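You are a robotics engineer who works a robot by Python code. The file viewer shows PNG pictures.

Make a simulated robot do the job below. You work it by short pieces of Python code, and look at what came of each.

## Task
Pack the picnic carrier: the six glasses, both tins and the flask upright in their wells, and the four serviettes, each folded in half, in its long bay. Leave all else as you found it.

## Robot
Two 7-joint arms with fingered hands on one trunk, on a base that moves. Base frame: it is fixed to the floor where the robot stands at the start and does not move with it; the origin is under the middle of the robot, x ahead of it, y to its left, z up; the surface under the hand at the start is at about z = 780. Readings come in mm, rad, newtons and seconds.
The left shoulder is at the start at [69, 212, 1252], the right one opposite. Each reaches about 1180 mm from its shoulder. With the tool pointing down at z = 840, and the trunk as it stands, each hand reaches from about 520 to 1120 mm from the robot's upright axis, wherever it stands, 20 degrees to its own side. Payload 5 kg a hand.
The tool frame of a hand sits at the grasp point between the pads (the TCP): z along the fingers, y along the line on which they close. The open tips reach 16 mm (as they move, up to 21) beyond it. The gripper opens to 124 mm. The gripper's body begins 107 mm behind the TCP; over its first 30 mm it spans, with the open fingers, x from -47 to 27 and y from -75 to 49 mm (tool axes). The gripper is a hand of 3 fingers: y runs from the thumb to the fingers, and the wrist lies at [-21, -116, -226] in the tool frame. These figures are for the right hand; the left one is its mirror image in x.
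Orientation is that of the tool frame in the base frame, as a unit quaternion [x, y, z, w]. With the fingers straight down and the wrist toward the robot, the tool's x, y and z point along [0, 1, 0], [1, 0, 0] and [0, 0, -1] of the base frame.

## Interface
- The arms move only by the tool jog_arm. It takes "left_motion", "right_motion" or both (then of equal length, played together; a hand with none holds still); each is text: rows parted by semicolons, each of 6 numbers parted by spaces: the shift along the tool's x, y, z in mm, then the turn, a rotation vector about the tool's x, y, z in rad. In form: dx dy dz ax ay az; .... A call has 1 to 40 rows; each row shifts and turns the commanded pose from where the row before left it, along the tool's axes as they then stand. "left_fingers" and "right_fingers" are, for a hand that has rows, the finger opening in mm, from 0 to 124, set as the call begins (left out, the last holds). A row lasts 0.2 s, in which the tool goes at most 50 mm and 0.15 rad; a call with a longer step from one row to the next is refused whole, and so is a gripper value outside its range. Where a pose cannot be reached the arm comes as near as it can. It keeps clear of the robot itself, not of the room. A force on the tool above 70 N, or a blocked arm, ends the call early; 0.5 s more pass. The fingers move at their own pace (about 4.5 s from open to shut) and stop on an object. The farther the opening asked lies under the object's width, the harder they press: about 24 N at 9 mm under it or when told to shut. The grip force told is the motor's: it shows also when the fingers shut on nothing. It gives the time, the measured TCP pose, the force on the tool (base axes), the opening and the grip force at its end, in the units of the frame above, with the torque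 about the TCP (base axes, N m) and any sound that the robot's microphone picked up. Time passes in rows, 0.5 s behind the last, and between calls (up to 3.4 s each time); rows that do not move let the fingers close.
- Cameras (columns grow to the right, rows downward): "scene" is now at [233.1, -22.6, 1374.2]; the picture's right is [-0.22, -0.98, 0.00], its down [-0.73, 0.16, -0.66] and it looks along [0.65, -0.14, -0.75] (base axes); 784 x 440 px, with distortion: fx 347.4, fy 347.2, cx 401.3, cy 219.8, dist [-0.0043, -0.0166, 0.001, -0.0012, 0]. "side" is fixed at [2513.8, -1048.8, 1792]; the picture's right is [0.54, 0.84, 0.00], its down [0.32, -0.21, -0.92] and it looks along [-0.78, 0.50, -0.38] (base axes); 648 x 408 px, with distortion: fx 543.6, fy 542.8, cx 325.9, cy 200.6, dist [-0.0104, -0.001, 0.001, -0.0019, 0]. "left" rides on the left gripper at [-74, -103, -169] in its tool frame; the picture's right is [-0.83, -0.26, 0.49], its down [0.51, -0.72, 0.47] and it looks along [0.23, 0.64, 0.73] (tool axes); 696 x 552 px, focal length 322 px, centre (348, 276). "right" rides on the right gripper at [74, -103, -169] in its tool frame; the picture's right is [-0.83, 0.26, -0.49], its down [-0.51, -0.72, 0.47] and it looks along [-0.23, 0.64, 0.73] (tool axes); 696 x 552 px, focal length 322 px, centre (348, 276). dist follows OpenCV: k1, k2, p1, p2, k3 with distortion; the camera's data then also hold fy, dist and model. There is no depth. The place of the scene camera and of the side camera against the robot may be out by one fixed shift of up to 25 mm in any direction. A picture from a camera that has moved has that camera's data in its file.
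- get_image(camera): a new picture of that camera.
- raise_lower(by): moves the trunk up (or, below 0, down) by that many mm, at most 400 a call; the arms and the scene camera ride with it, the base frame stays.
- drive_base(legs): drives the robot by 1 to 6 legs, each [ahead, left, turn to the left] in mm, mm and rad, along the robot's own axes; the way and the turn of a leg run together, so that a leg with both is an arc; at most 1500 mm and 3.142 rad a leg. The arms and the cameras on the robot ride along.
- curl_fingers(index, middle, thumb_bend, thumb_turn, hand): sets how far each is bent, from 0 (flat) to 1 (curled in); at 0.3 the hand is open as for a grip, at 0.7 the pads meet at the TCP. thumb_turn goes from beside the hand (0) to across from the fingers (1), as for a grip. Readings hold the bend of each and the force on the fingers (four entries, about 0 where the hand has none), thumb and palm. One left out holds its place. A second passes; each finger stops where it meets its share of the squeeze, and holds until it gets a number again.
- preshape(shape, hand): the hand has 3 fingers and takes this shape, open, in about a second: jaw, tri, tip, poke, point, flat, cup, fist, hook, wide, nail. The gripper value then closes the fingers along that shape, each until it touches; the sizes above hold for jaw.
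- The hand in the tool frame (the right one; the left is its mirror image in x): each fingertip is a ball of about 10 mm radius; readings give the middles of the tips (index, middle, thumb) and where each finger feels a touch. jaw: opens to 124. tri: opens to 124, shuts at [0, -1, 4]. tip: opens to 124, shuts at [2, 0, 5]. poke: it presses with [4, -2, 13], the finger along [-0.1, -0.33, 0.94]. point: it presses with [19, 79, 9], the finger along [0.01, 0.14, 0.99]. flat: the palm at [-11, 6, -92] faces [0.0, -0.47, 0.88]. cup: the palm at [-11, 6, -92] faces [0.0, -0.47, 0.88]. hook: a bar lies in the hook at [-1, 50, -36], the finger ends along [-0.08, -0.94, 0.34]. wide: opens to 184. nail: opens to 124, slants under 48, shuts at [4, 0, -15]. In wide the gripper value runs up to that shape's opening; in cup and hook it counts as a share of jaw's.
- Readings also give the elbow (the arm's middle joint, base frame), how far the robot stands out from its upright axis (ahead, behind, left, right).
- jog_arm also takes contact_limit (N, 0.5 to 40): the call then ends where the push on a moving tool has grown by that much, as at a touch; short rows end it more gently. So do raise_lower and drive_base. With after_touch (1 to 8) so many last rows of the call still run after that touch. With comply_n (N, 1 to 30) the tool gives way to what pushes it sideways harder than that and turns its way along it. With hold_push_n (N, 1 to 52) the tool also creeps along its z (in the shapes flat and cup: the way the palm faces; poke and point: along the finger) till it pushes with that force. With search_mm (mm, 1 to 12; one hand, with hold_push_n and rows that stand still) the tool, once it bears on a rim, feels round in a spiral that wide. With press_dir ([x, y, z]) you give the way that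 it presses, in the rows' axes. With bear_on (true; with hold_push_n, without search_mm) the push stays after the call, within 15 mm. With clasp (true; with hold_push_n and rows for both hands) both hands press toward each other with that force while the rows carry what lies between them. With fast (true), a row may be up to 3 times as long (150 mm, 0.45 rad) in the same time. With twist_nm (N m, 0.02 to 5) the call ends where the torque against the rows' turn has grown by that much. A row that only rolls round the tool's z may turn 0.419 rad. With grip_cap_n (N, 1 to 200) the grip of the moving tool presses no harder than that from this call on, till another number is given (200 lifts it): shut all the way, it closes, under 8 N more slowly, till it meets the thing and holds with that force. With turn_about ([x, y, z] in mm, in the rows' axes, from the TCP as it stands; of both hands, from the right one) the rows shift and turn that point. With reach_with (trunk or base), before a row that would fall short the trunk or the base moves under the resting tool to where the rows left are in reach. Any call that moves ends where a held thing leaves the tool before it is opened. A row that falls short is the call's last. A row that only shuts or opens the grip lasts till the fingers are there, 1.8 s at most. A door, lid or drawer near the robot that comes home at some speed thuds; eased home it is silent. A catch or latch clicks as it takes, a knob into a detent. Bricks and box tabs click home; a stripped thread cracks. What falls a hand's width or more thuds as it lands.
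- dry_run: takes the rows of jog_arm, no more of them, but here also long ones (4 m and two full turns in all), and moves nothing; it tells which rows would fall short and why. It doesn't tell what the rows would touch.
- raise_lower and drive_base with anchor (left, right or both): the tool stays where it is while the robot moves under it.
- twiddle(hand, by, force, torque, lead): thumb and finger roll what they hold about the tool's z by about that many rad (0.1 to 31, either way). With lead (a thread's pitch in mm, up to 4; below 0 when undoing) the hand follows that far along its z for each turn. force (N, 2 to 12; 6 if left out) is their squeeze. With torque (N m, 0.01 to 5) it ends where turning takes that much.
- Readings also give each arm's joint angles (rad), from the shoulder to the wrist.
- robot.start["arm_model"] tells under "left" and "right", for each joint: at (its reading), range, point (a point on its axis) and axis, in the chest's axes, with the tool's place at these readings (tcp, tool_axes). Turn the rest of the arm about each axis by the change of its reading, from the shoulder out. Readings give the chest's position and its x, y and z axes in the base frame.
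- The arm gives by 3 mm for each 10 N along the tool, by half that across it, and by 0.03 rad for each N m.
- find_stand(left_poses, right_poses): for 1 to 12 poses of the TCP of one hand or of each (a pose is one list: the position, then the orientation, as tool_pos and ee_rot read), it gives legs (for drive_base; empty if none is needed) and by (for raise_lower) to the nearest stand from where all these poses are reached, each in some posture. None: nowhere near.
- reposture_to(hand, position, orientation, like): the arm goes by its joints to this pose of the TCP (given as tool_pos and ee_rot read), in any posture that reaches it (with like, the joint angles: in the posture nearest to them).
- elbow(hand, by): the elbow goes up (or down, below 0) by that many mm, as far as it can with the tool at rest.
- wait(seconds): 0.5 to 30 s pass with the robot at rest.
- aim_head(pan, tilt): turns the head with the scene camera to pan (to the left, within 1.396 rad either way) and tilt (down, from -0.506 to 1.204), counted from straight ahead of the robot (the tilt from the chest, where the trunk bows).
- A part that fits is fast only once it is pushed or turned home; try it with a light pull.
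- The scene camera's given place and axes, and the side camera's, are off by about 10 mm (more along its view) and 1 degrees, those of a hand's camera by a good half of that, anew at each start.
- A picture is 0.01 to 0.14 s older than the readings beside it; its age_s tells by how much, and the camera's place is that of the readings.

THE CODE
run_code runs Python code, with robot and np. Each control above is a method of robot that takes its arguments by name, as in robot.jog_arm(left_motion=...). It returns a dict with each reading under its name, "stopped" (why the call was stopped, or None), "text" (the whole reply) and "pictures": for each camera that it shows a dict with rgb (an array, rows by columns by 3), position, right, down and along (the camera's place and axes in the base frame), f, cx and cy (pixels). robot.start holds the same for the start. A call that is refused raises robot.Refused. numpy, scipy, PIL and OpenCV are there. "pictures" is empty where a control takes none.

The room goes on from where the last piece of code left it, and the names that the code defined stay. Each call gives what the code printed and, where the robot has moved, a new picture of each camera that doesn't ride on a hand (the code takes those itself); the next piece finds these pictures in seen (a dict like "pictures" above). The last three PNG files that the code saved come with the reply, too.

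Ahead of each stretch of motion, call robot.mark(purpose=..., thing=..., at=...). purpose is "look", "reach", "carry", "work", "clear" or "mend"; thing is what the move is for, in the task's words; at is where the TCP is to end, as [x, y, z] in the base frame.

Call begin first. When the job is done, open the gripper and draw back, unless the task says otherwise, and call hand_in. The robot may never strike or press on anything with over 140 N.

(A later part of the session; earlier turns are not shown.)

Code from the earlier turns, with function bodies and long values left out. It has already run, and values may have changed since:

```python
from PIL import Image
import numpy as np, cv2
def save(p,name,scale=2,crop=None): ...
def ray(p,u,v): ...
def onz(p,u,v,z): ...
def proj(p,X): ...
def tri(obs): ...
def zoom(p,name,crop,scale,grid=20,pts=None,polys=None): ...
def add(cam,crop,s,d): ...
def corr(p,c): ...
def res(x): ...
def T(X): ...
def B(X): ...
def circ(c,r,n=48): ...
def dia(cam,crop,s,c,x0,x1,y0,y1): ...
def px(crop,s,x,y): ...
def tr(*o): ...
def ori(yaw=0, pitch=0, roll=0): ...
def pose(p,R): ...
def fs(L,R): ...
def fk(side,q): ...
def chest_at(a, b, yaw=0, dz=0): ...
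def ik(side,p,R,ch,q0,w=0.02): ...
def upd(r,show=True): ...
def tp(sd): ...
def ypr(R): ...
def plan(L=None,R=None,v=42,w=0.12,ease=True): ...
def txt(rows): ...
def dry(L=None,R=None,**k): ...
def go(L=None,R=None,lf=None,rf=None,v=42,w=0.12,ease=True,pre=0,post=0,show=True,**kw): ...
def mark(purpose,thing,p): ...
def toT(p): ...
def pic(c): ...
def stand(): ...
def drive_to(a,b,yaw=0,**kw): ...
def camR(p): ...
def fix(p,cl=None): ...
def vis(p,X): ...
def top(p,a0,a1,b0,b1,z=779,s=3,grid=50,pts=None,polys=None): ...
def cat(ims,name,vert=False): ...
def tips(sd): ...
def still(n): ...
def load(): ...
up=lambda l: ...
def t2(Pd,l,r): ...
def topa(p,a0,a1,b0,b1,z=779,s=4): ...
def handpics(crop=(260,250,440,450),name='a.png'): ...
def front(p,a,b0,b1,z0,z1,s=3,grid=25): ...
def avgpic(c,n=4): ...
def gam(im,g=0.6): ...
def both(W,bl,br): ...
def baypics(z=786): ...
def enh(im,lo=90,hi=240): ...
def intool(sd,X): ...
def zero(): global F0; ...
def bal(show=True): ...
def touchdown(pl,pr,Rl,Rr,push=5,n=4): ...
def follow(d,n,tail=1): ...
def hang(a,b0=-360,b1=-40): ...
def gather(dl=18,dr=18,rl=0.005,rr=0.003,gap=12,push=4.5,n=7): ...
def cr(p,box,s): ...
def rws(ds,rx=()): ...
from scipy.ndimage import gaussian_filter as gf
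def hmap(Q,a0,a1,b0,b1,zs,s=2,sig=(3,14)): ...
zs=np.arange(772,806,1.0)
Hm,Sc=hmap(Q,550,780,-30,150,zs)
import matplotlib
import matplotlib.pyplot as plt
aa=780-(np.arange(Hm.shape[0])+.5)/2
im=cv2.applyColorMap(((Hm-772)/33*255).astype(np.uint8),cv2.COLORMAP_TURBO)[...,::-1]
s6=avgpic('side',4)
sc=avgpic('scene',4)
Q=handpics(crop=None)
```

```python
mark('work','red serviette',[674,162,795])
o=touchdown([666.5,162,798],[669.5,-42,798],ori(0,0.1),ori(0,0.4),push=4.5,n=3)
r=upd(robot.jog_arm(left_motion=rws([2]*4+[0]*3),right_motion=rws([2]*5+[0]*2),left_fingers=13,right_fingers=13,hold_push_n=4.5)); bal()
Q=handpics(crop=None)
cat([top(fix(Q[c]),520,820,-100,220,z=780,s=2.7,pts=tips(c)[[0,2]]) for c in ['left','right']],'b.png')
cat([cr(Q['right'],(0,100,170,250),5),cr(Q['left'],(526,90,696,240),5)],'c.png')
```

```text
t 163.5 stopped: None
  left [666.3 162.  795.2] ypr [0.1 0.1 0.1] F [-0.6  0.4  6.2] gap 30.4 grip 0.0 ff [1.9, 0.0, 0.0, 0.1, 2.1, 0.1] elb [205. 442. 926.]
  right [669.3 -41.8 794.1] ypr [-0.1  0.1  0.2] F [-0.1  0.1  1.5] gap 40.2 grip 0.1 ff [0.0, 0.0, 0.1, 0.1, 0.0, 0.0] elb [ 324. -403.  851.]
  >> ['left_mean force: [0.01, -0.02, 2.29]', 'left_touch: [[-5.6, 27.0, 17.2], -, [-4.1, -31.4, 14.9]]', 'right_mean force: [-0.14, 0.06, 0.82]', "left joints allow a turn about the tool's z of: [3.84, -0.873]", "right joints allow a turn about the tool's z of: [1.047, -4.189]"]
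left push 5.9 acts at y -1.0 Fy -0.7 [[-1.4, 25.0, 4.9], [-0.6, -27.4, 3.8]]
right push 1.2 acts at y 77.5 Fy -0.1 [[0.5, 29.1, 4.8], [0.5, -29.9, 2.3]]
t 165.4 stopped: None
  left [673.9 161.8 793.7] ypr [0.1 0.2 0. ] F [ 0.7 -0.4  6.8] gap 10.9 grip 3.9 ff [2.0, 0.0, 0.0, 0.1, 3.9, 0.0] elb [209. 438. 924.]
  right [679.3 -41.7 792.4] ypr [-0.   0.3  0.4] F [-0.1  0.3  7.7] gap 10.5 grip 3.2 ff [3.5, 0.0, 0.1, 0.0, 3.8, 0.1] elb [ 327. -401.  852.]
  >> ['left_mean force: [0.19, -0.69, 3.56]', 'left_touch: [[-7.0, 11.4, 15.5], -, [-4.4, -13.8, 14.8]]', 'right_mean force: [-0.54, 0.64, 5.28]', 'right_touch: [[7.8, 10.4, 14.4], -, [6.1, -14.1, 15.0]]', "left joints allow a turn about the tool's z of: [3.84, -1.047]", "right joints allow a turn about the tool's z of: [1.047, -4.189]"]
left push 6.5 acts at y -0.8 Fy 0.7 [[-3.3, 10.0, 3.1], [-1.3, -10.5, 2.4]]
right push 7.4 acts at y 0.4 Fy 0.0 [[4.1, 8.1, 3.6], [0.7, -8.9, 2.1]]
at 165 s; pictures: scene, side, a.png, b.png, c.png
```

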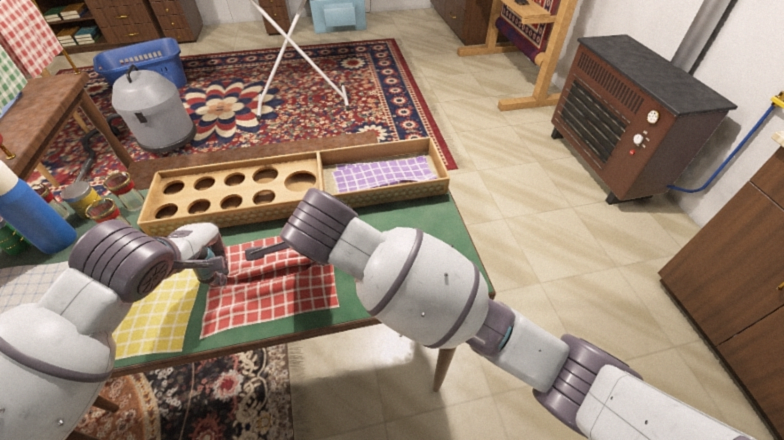

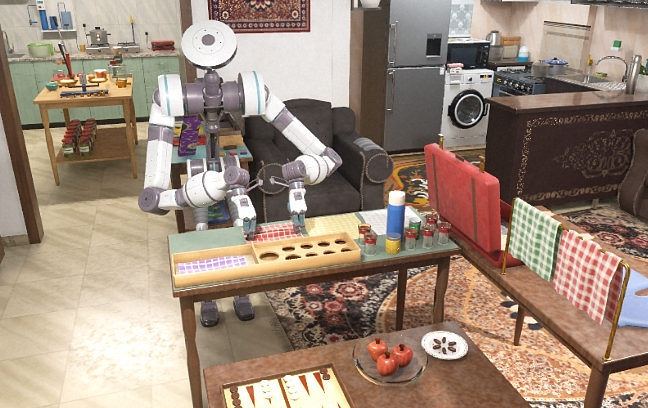

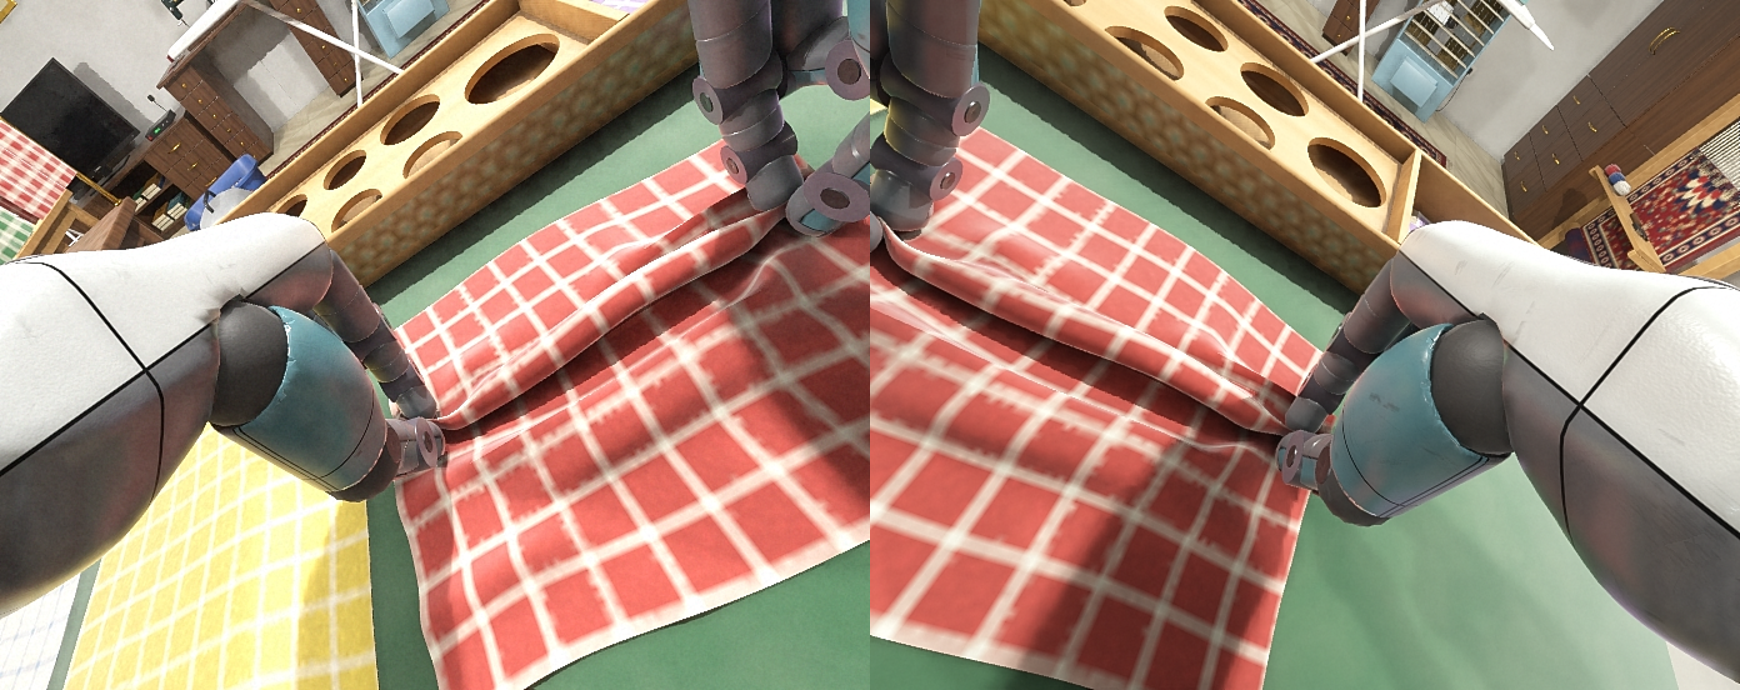

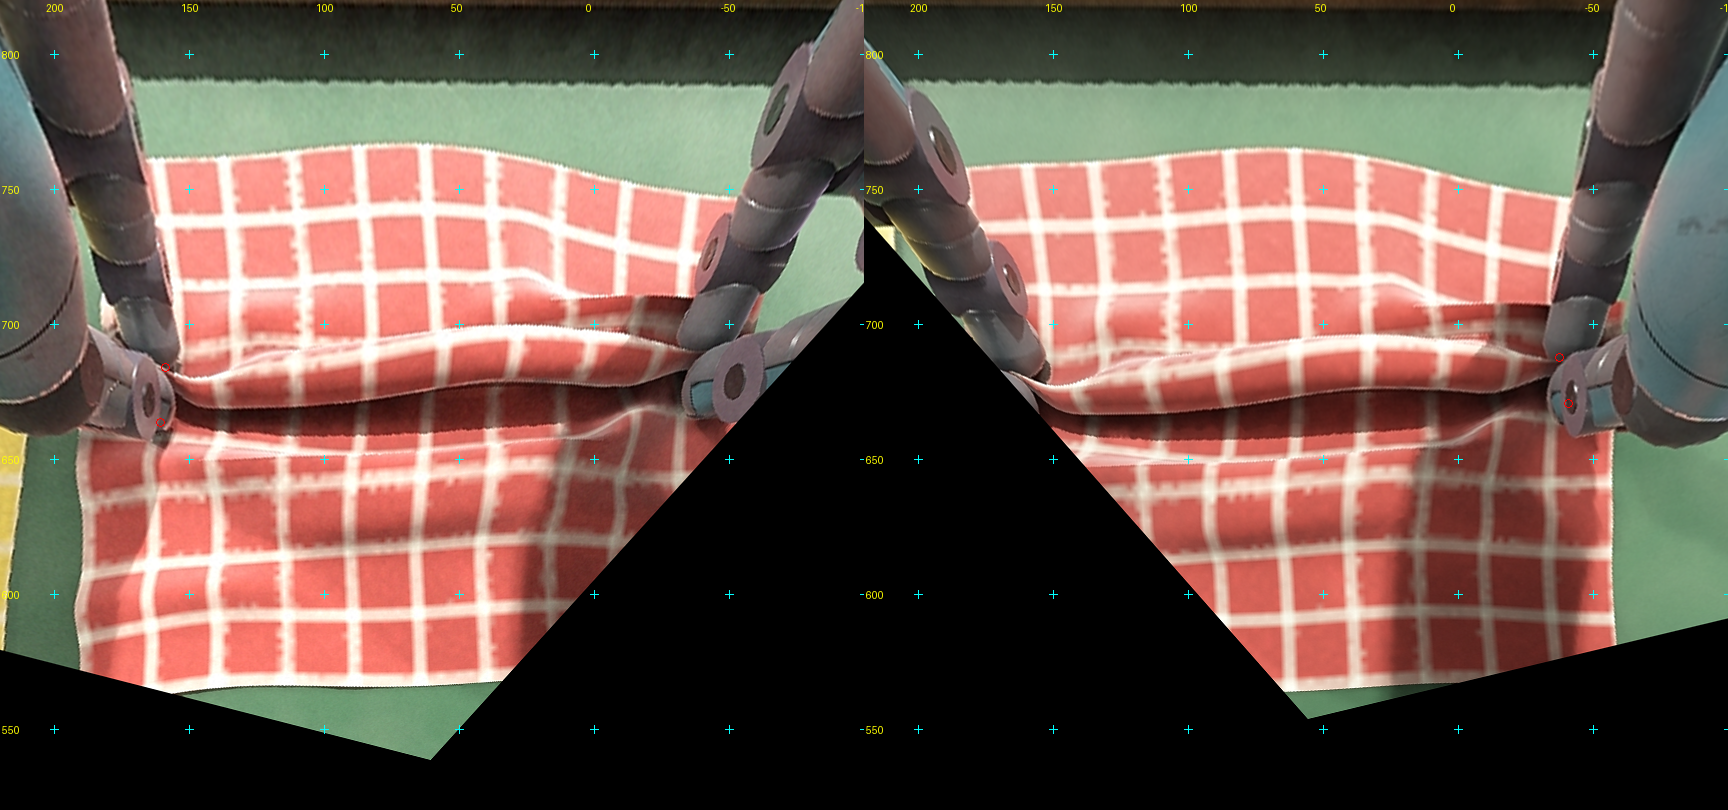

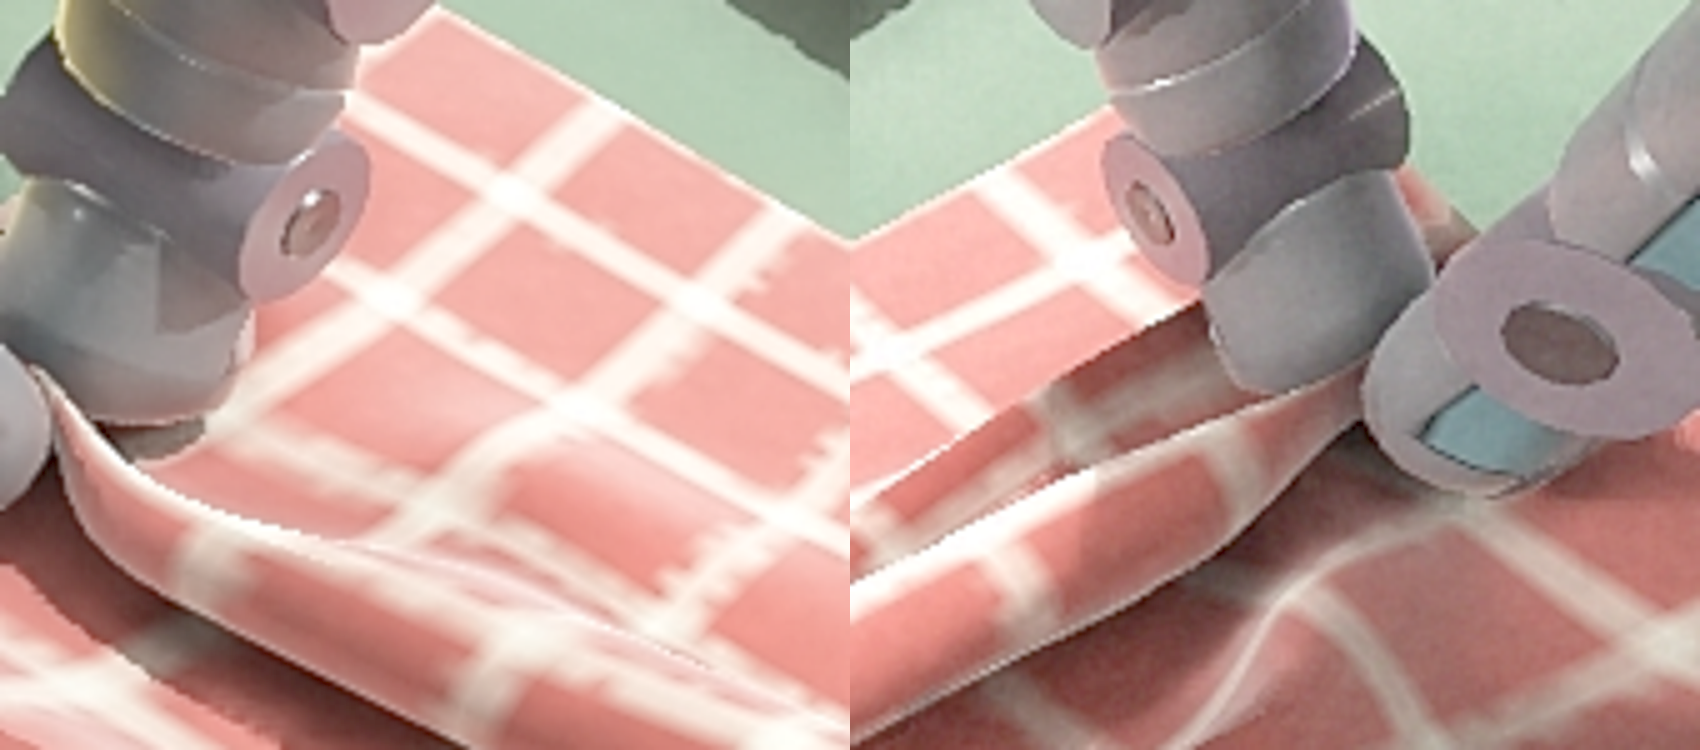

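```python
mark('mend','red serviette',[700,162,797])
ds=[0,0,0,0,0,2,4,4,4,4,4,2,0,0]
r=upd(robot.jog_arm(left_motion=rws(ds,[0.03,0.03,0.02]),right_motion=rws([d*0.85 for d in ds],[0.03,0.03,0.025]),left_fingers=46,right_fingers=46,hold_push_n=2.2)); bal()
Q=handpics(crop=None)
cat([top(fix(Q[c]),520,820,-100,220,z=780,s=2.7,pts=tips(c)[[0,2]]) for c in ['left','right']],'b.png')
```

```text
t 168.7 stopped: None
  left [697.5 161.  797.9] ypr [ 0.1 -4.3 -0.2] F [-2.7 -0.8  3.8] gap 45.6 grip 0.1 ff [3.8, 0.1, 0.1, 0.1, 0.0, 0.0] elb [244. 424. 926.]
  right [700.3 -42.4 796.7] ypr [-0.  -4.4  0.1] F [-0.5  0.1  2.8] gap 47.2 grip 0.0 ff [2.4, 0.1, 0.0, 0.0, 0.2, 0.1] elb [ 348. -386.  863.]
  >> ['left_mean force: [-2.85, 0.38, 4.33]', 'left_touch: [[-2.9, 37.1, 17.3], -, -]', 'right_mean force: [-0.93, 0.3, 2.0]', 'right_touch: [[3.7, 37.0, 16.5], -, -]', "left joints allow a turn about the tool's z of: [3.665, -1.047]", "right joints allow a turn about the tool's z of: [0.698, -4.014]"]
left push 3.3 acts at y 55.1 Fy -3.0 [[0.0, 31.7, 4.8], [-0.1, -33.8, 2.7]]
right push 2.5 acts at y 38.5 Fy -0.7 [[-0.1, 32.7, 5.1], [-0.4, -34.1, 3.5]]
at 169 s; pictures: scene, side, a.png, b.png
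```

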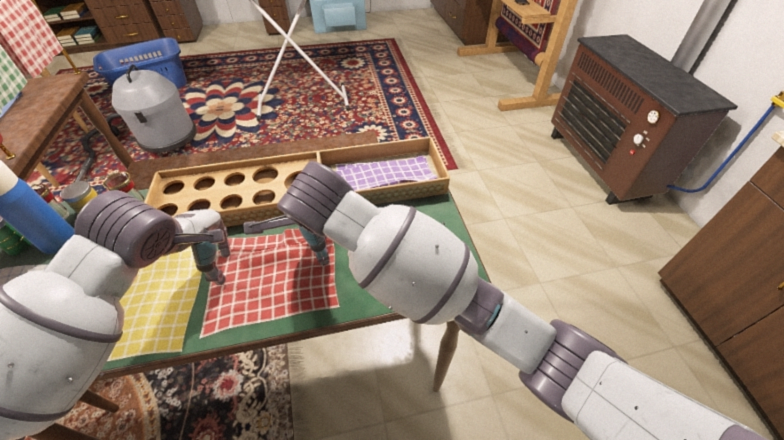

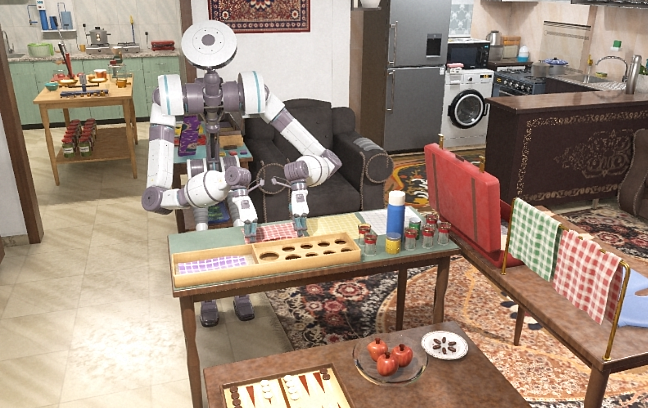

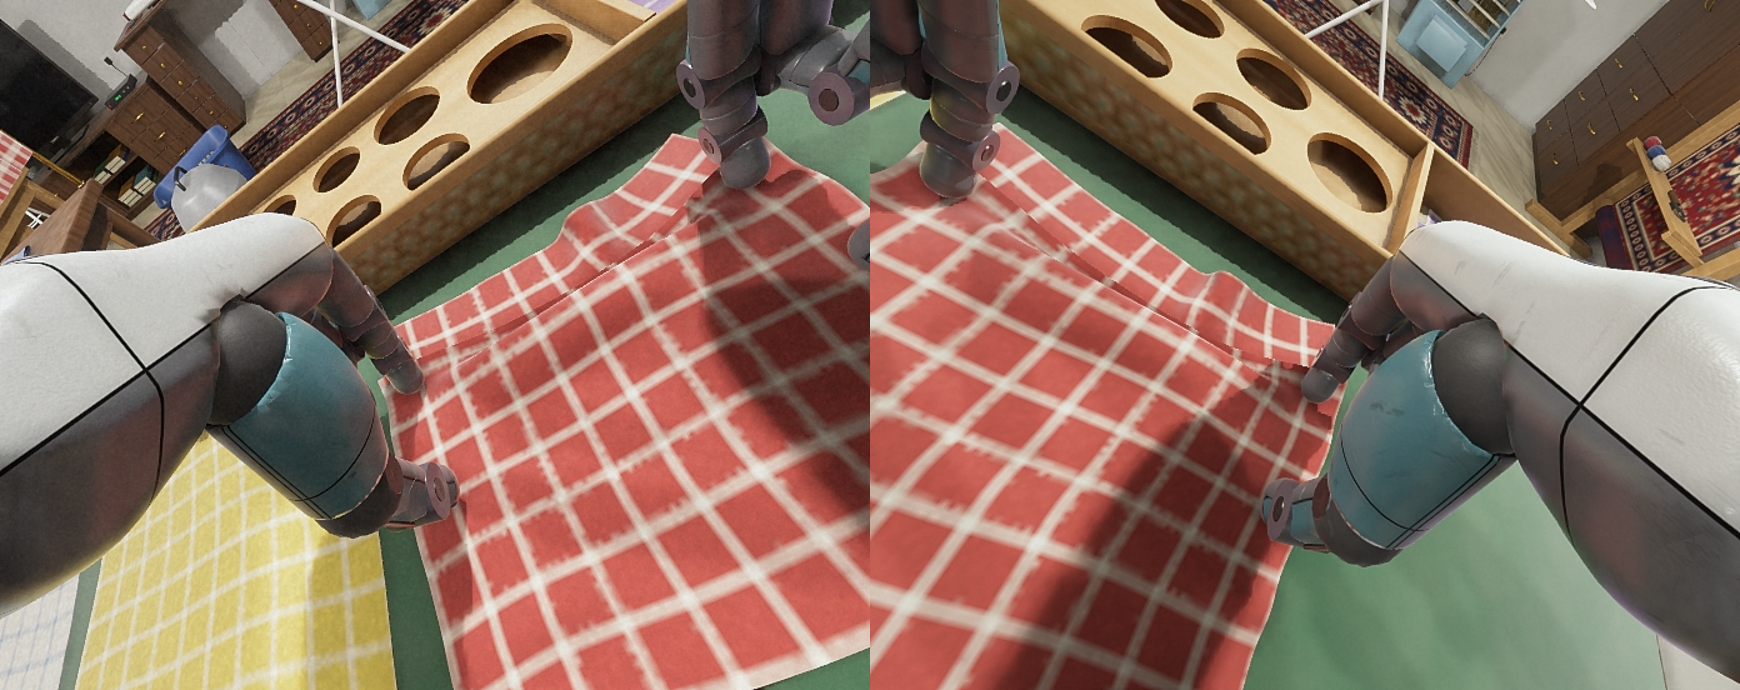

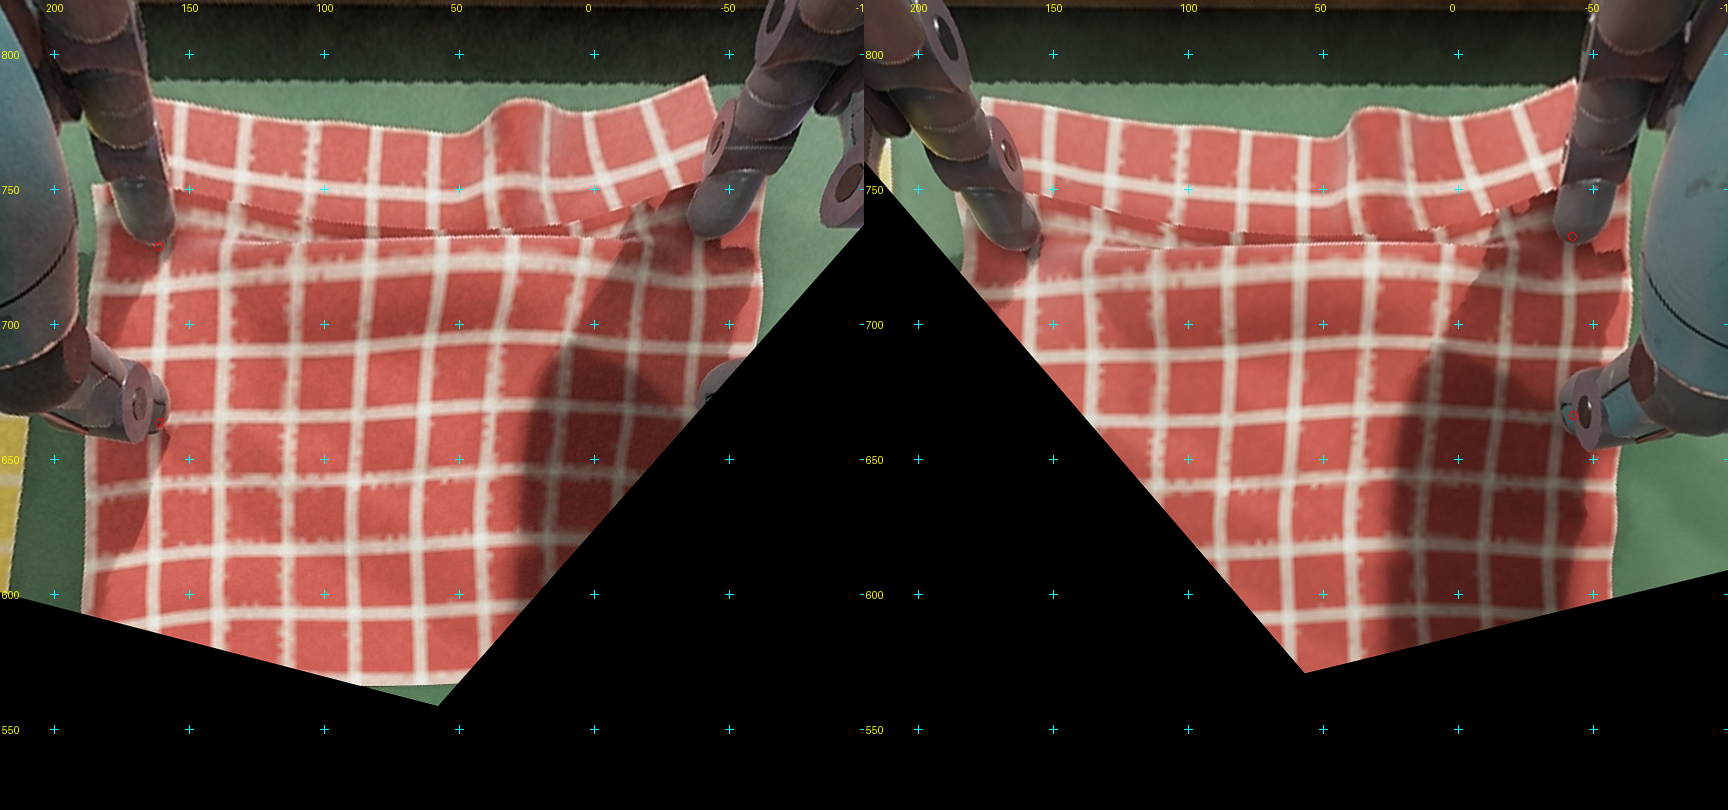

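```python
mark('reach','red serviette',[679,161,795])
pl,_=tp('left'); pr,_=tp('right')
go(L=[(pl+[-1,0,7],ori(0,-3.5)),([679.5,161.5,804],ori(0,0))],R=[(pr+[-1,0,7],ori(0,-3.5)),([679,-40,804],ori(0,0.2))],v=[5,8],lf=36,rf=36,show=False)
o=touchdown([679.5,161.5,797],[679,-40,796],ori(0,0.2),ori(0,0.5),push=5,n=3)
Q=handpics(crop=None)
cat([top(fix(Q[c]),600,800,-100,220,z=780,s=2.7,pts=tips(c)[[0,2]]) for c in ['left','right']],'b.png')
print(tips('left'),tips('right'))
```

```text
t 171.6 stopped: None
  left [678.7 161.1 795.1] ypr [-0.3  0.3 -0.1] F [0.2 0.1 5.3] gap 36.7 grip 0.0 ff [0.8, 0.0, 0.0, 0.1, 3.9, 0.1] elb [211. 437. 923.]
  right [678.4 -39.7 793.9] ypr [-0.   0.4  0.4] F [ 0.1 -0.6  5.2] gap 35.1 grip 0.0 ff [0.6, 0.1, 0.0, 0.0, 4.3, 0.0] elb [ 324. -398.  850.]
  >> ['left_mean force: [0.04, -0.3, 1.86]', 'left_touch: [[-4.7, 30.5, 16.8], -, [-4.9, -32.9, 16.7]]', 'right_mean force: [-0.04, -0.1, 1.97]', 'right_touch: [[5.4, 29.8, 16.9], -, [5.2, -32.9, 16.4]]', "left joints allow a turn about the tool's z of: [3.84, -0.873]", "right joints allow a turn about the tool's z of: [0.873, -4.189]"]
left push 5.3 acts at y -39.8 Fy 0.5 [[-1.3, 27.6, 5.0], [-1.0, -28.9, 2.8]]
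right push 4.9 acts at y -21.6 Fy 0.3 [[0.3, 28.0, 5.0], [0.6, -28.7, 3.0]]
[[706.363 159.631 790.268]
 [673.256 174.311 852.541]
 [649.853 160.195 792.129]] [[706.422 -39.38  789.117]
 [673.548 -53.388 850.474]
 [649.708 -39.081 790.684]]
at 172 s; pictures: scene, side, a.png, b.png
```

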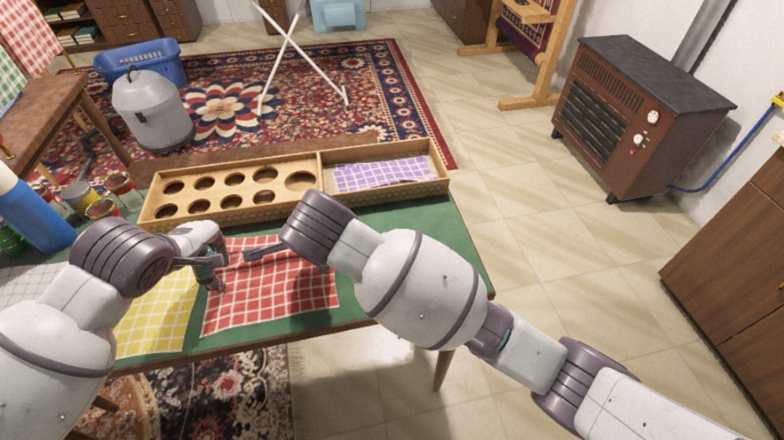

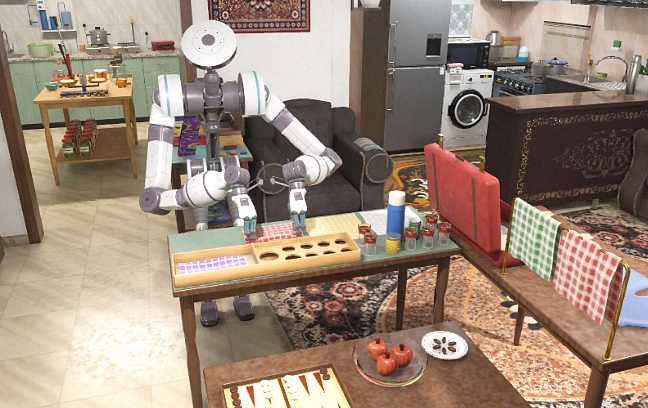

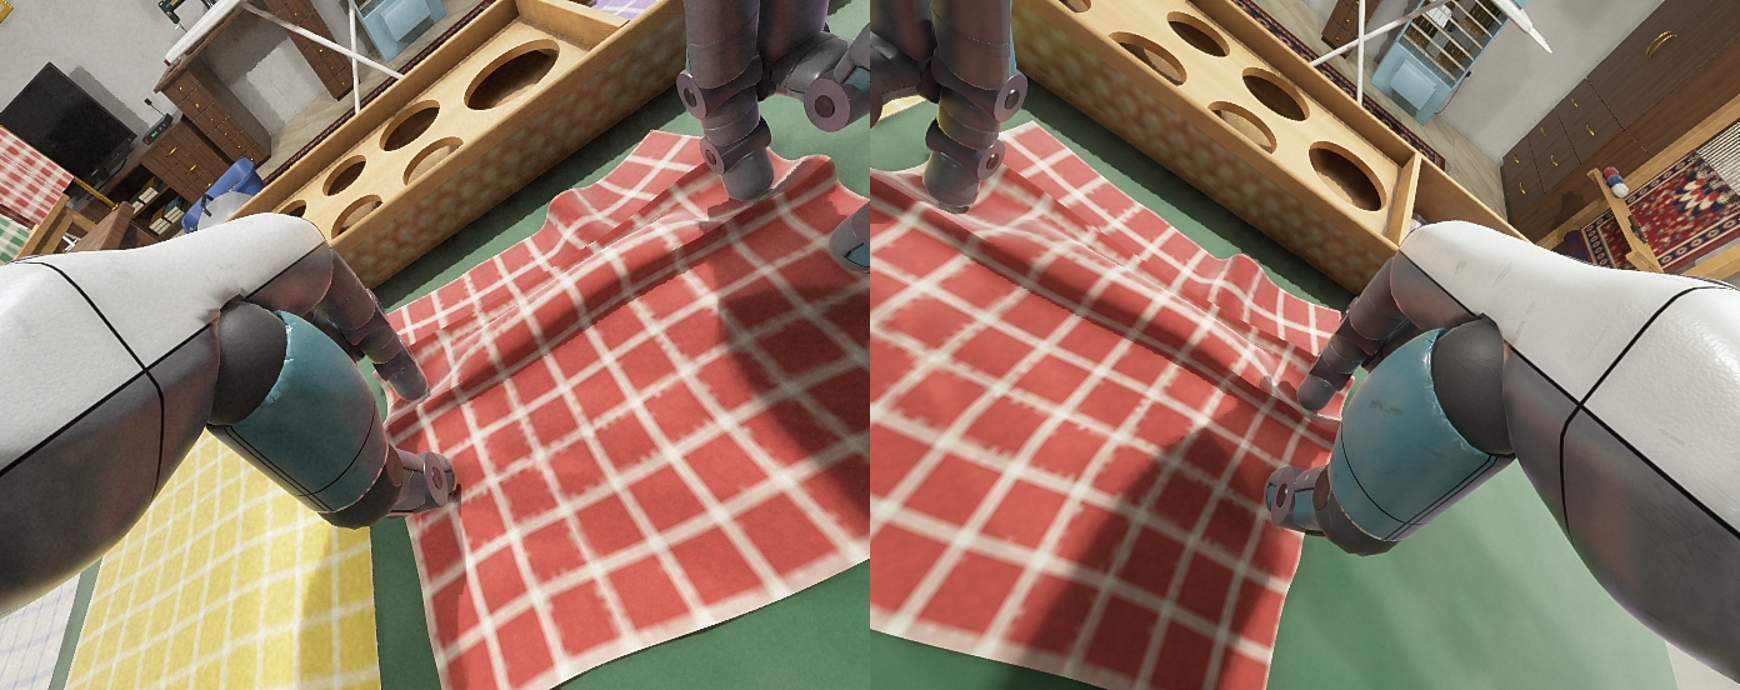

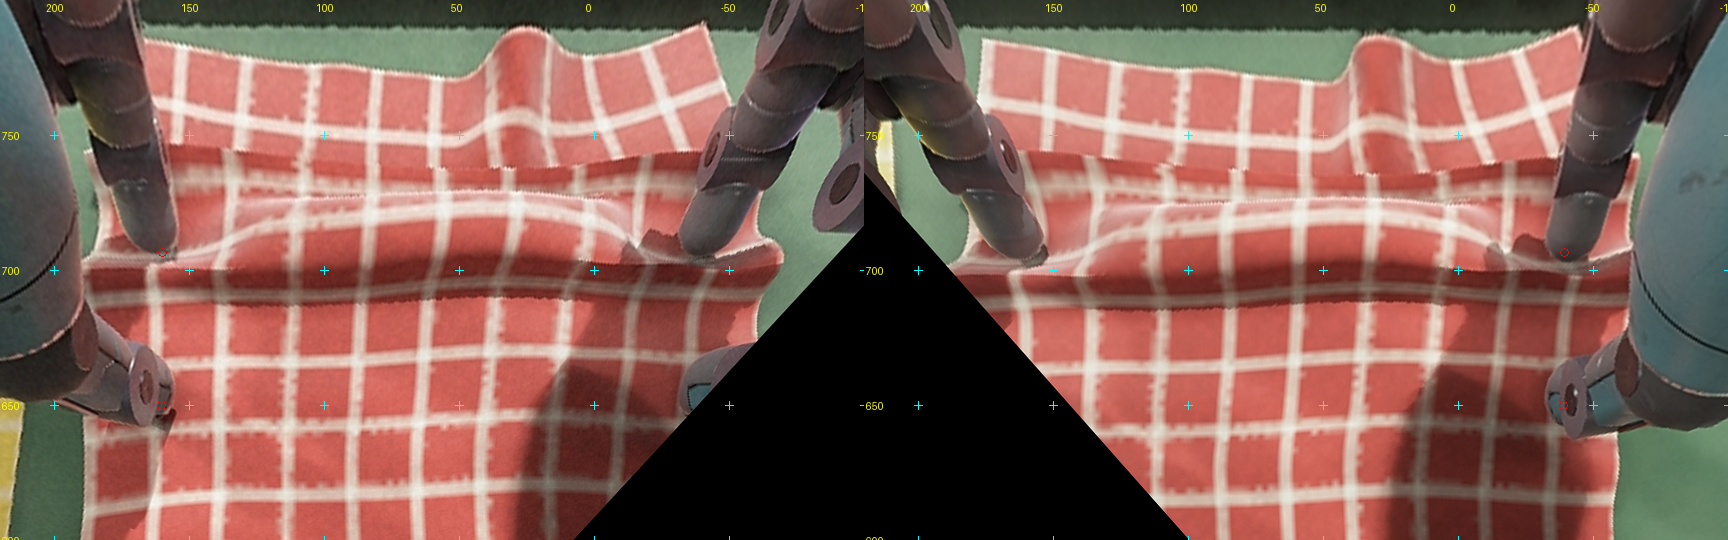

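```python
mark('mend','red serviette',[697,161,812])
ds=[0,0,4,5,5,4,0]
r=upd(robot.jog_arm(left_motion=rws(ds,[0.035,0.035]),right_motion=rws(ds,[0.035,0.035]),hold_push_n=2.2),False); bal()
pl,Rl=tp('left'); pr,Rr=tp('right')
go(L=[(pl+[1,0,8],Rl),(pl+[1,0,20],Rl)],R=[(pr+[1,0,8],Rr),(pr+[1,0,20],Rr)],v=8)
Q=handpics(crop=None)
cat([top(fix(Q[c]),600,800,-100,220,z=780,s=2.7,pts=tips(c)[[0,2]]) for c in ['left','right']],'b.png')
```

```text
left push 3.5 acts at y 13.4 Fy -2.5 [[-1.2, 27.1, 5.7], [-1.0, -28.9, 2.8]]
right push 3.1 acts at y 37.4 Fy -2.5 [[0.3, 28.0, 5.0], [0.6, -28.7, 3.0]]
t 174.9 stopped: None
  left [698.4 161.5 814.7] ypr [ 0.1 -3.5  0.2] F [-0.  -0.2  0. ] gap 37.4 grip 0.1 ff [0.0, 0.0, 0.0, 0.0, 0.0, 0.0] elb [245. 426. 928.]
  right [697.6 -40.6 813.6] ypr [-0.1 -3.5 -0.1] F [ 0.1 -0.2 -0.2] gap 35.1 grip 0.0 ff [0.0, 0.0, 0.1, 0.1, 0.0, 0.0] elb [ 350. -381.  863.]
  >> ["left joints allow a turn about the tool's z of: [3.84, -0.873]", "right joints allow a turn about the tool's z of: [0.873, -4.014]"]
at 175 s; pictures: scene, side, a.png, b.png
```

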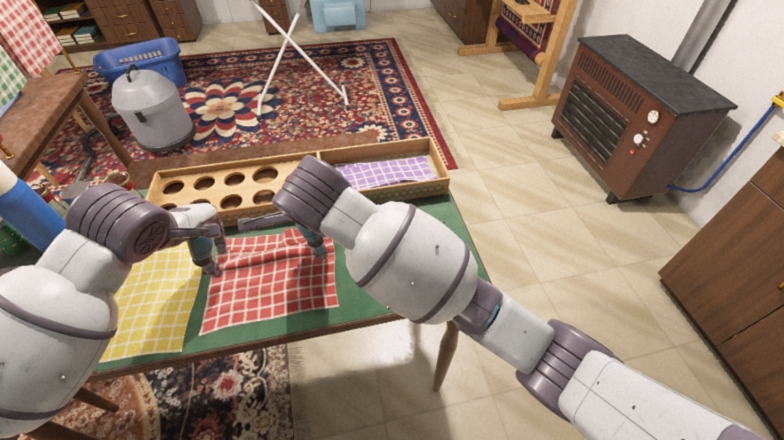

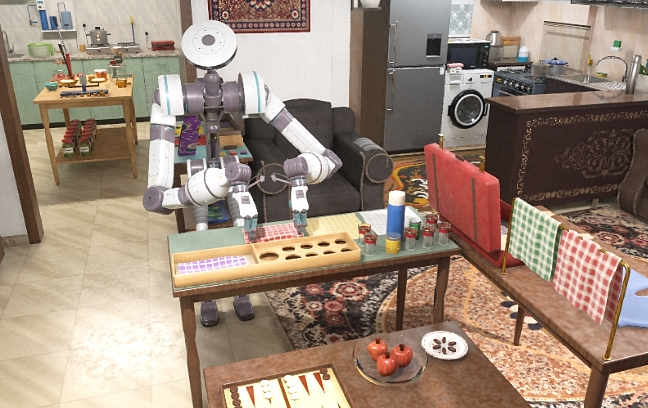

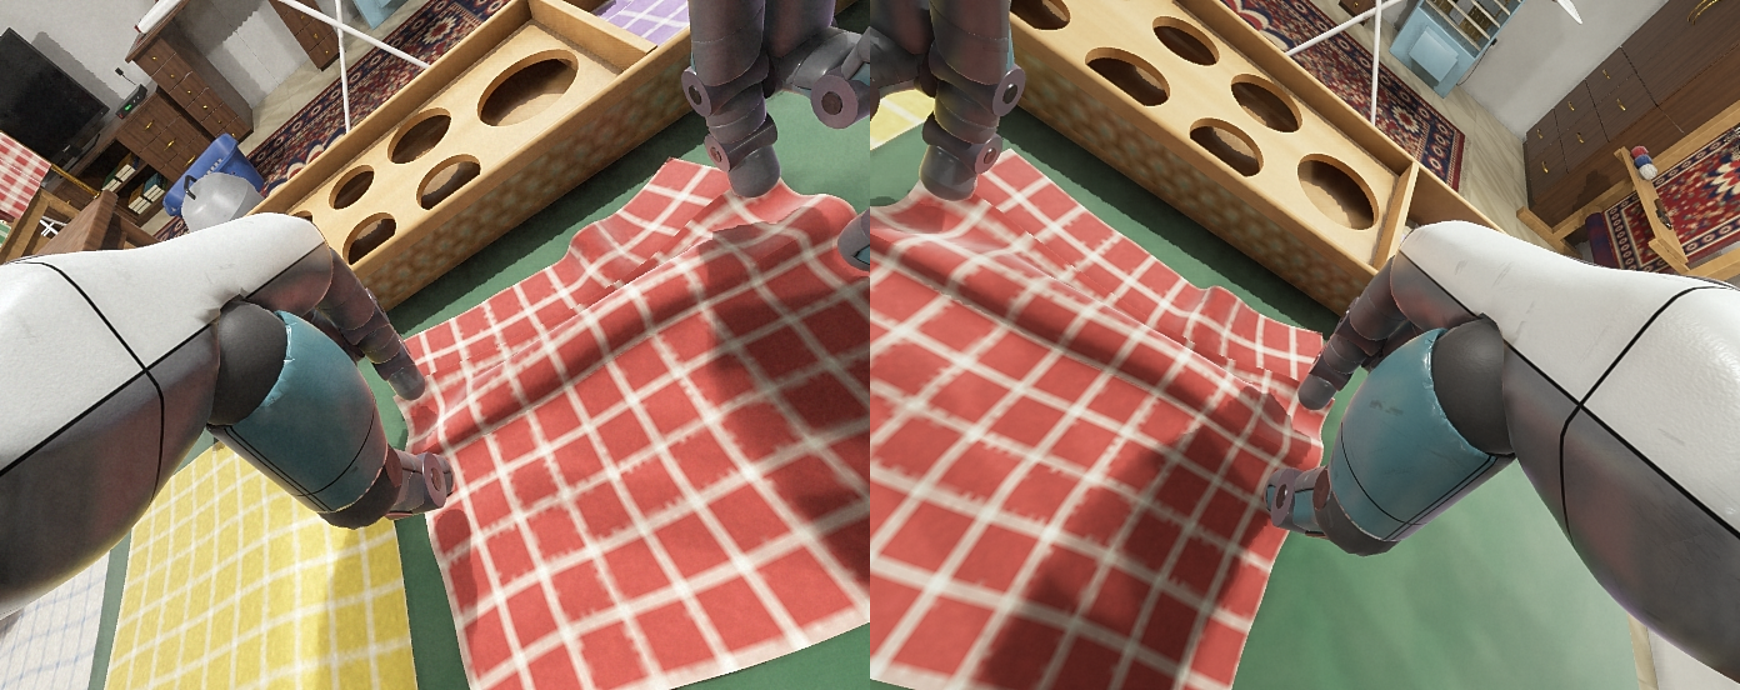

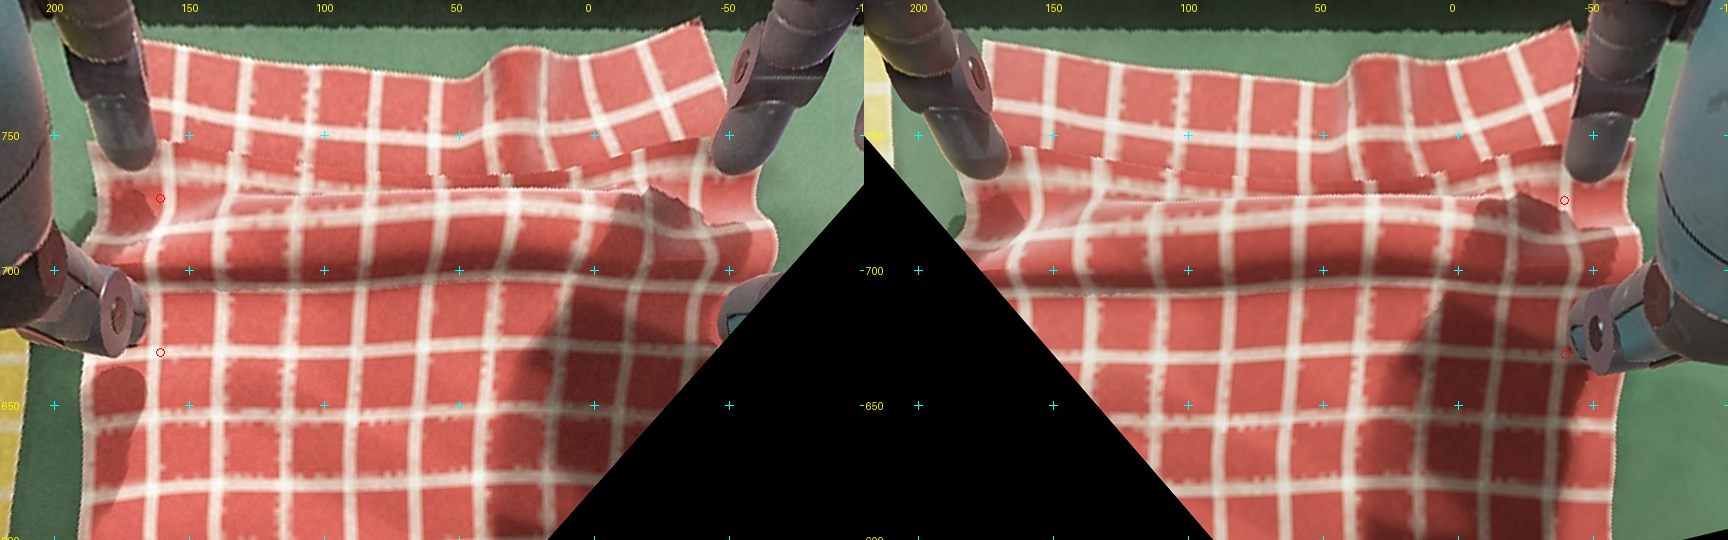

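```python
mark('reach','red serviette',[681,161,795])
go(L=[([678,161.5,814],ori(0,0)),([674,161.5,806],ori(0,0.1)),([681,161.5,797.5],ori(0,0.1))],R=[([678,-40,813],ori(0,0.2)),([674,-40,805],ori(0,0.3)),([681,-40,796.5],ori(0,0.3))],v=[10,6,5],show=False)
zero(); upd(robot.jog_arm(left_motion=still(3),right_motion=still(3),hold_push_n=5)); bal()
Q=handpics(crop=None)
cat([top(fix(Q[c]),600,800,-100,220,z=780,s=2.7,pts=tips(c)[[0,2]]) for c in ['left','right']],'b.png')
cat([cr(Q['right'],(0,100,170,250),5),cr(Q['left'],(526,90,696,240),5)],'c.png')
```

```text
t 177.7 stopped: None
  left [680.6 161.2 795. ] ypr [-0.4  0.2  0. ] F [0.  0.2 5.5] gap 37.4 grip 0.1 ff [2.3, 0.0, 0.0, 0.0, 2.8, 0.1] elb [213. 434. 921.]
  right [680.9 -39.3 793.4] ypr [-0.   0.1  0.5] F [-0.3 -0.3  6.9] gap 37.8 grip 1.3 ff [0.8, 0.0, 0.1, 0.0, 5.7, 0.1] elb [ 323. -392.  848.]
  >> ['left_mean force: [0.07, -0.1, 2.86]', 'left_touch: [[-5.3, 31.1, 17.0], -, [-3.3, -33.0, 16.5]]', 'right_mean force: [-0.03, -0.15, 3.37]', 'right_touch: [[5.4, 30.4, 16.1], -, [5.5, -32.4, 16.1]]', "left joints allow a turn about the tool's z of: [3.84, -1.047]", "right joints allow a turn about the tool's z of: [0.873, -4.189]"]
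left push 5.4 acts at y 2.7 Fy 0.2 [[-0.8, 28.5, 5.0], [-1.0, -28.9, 2.8]]
right push 6.5 acts at y -13.3 Fy -0.3 [[0.9, 26.6, 4.4], [0.6, -28.7, 3.0]]
at 178 s; pictures: scene, side, a.png, b.png, c.png
```

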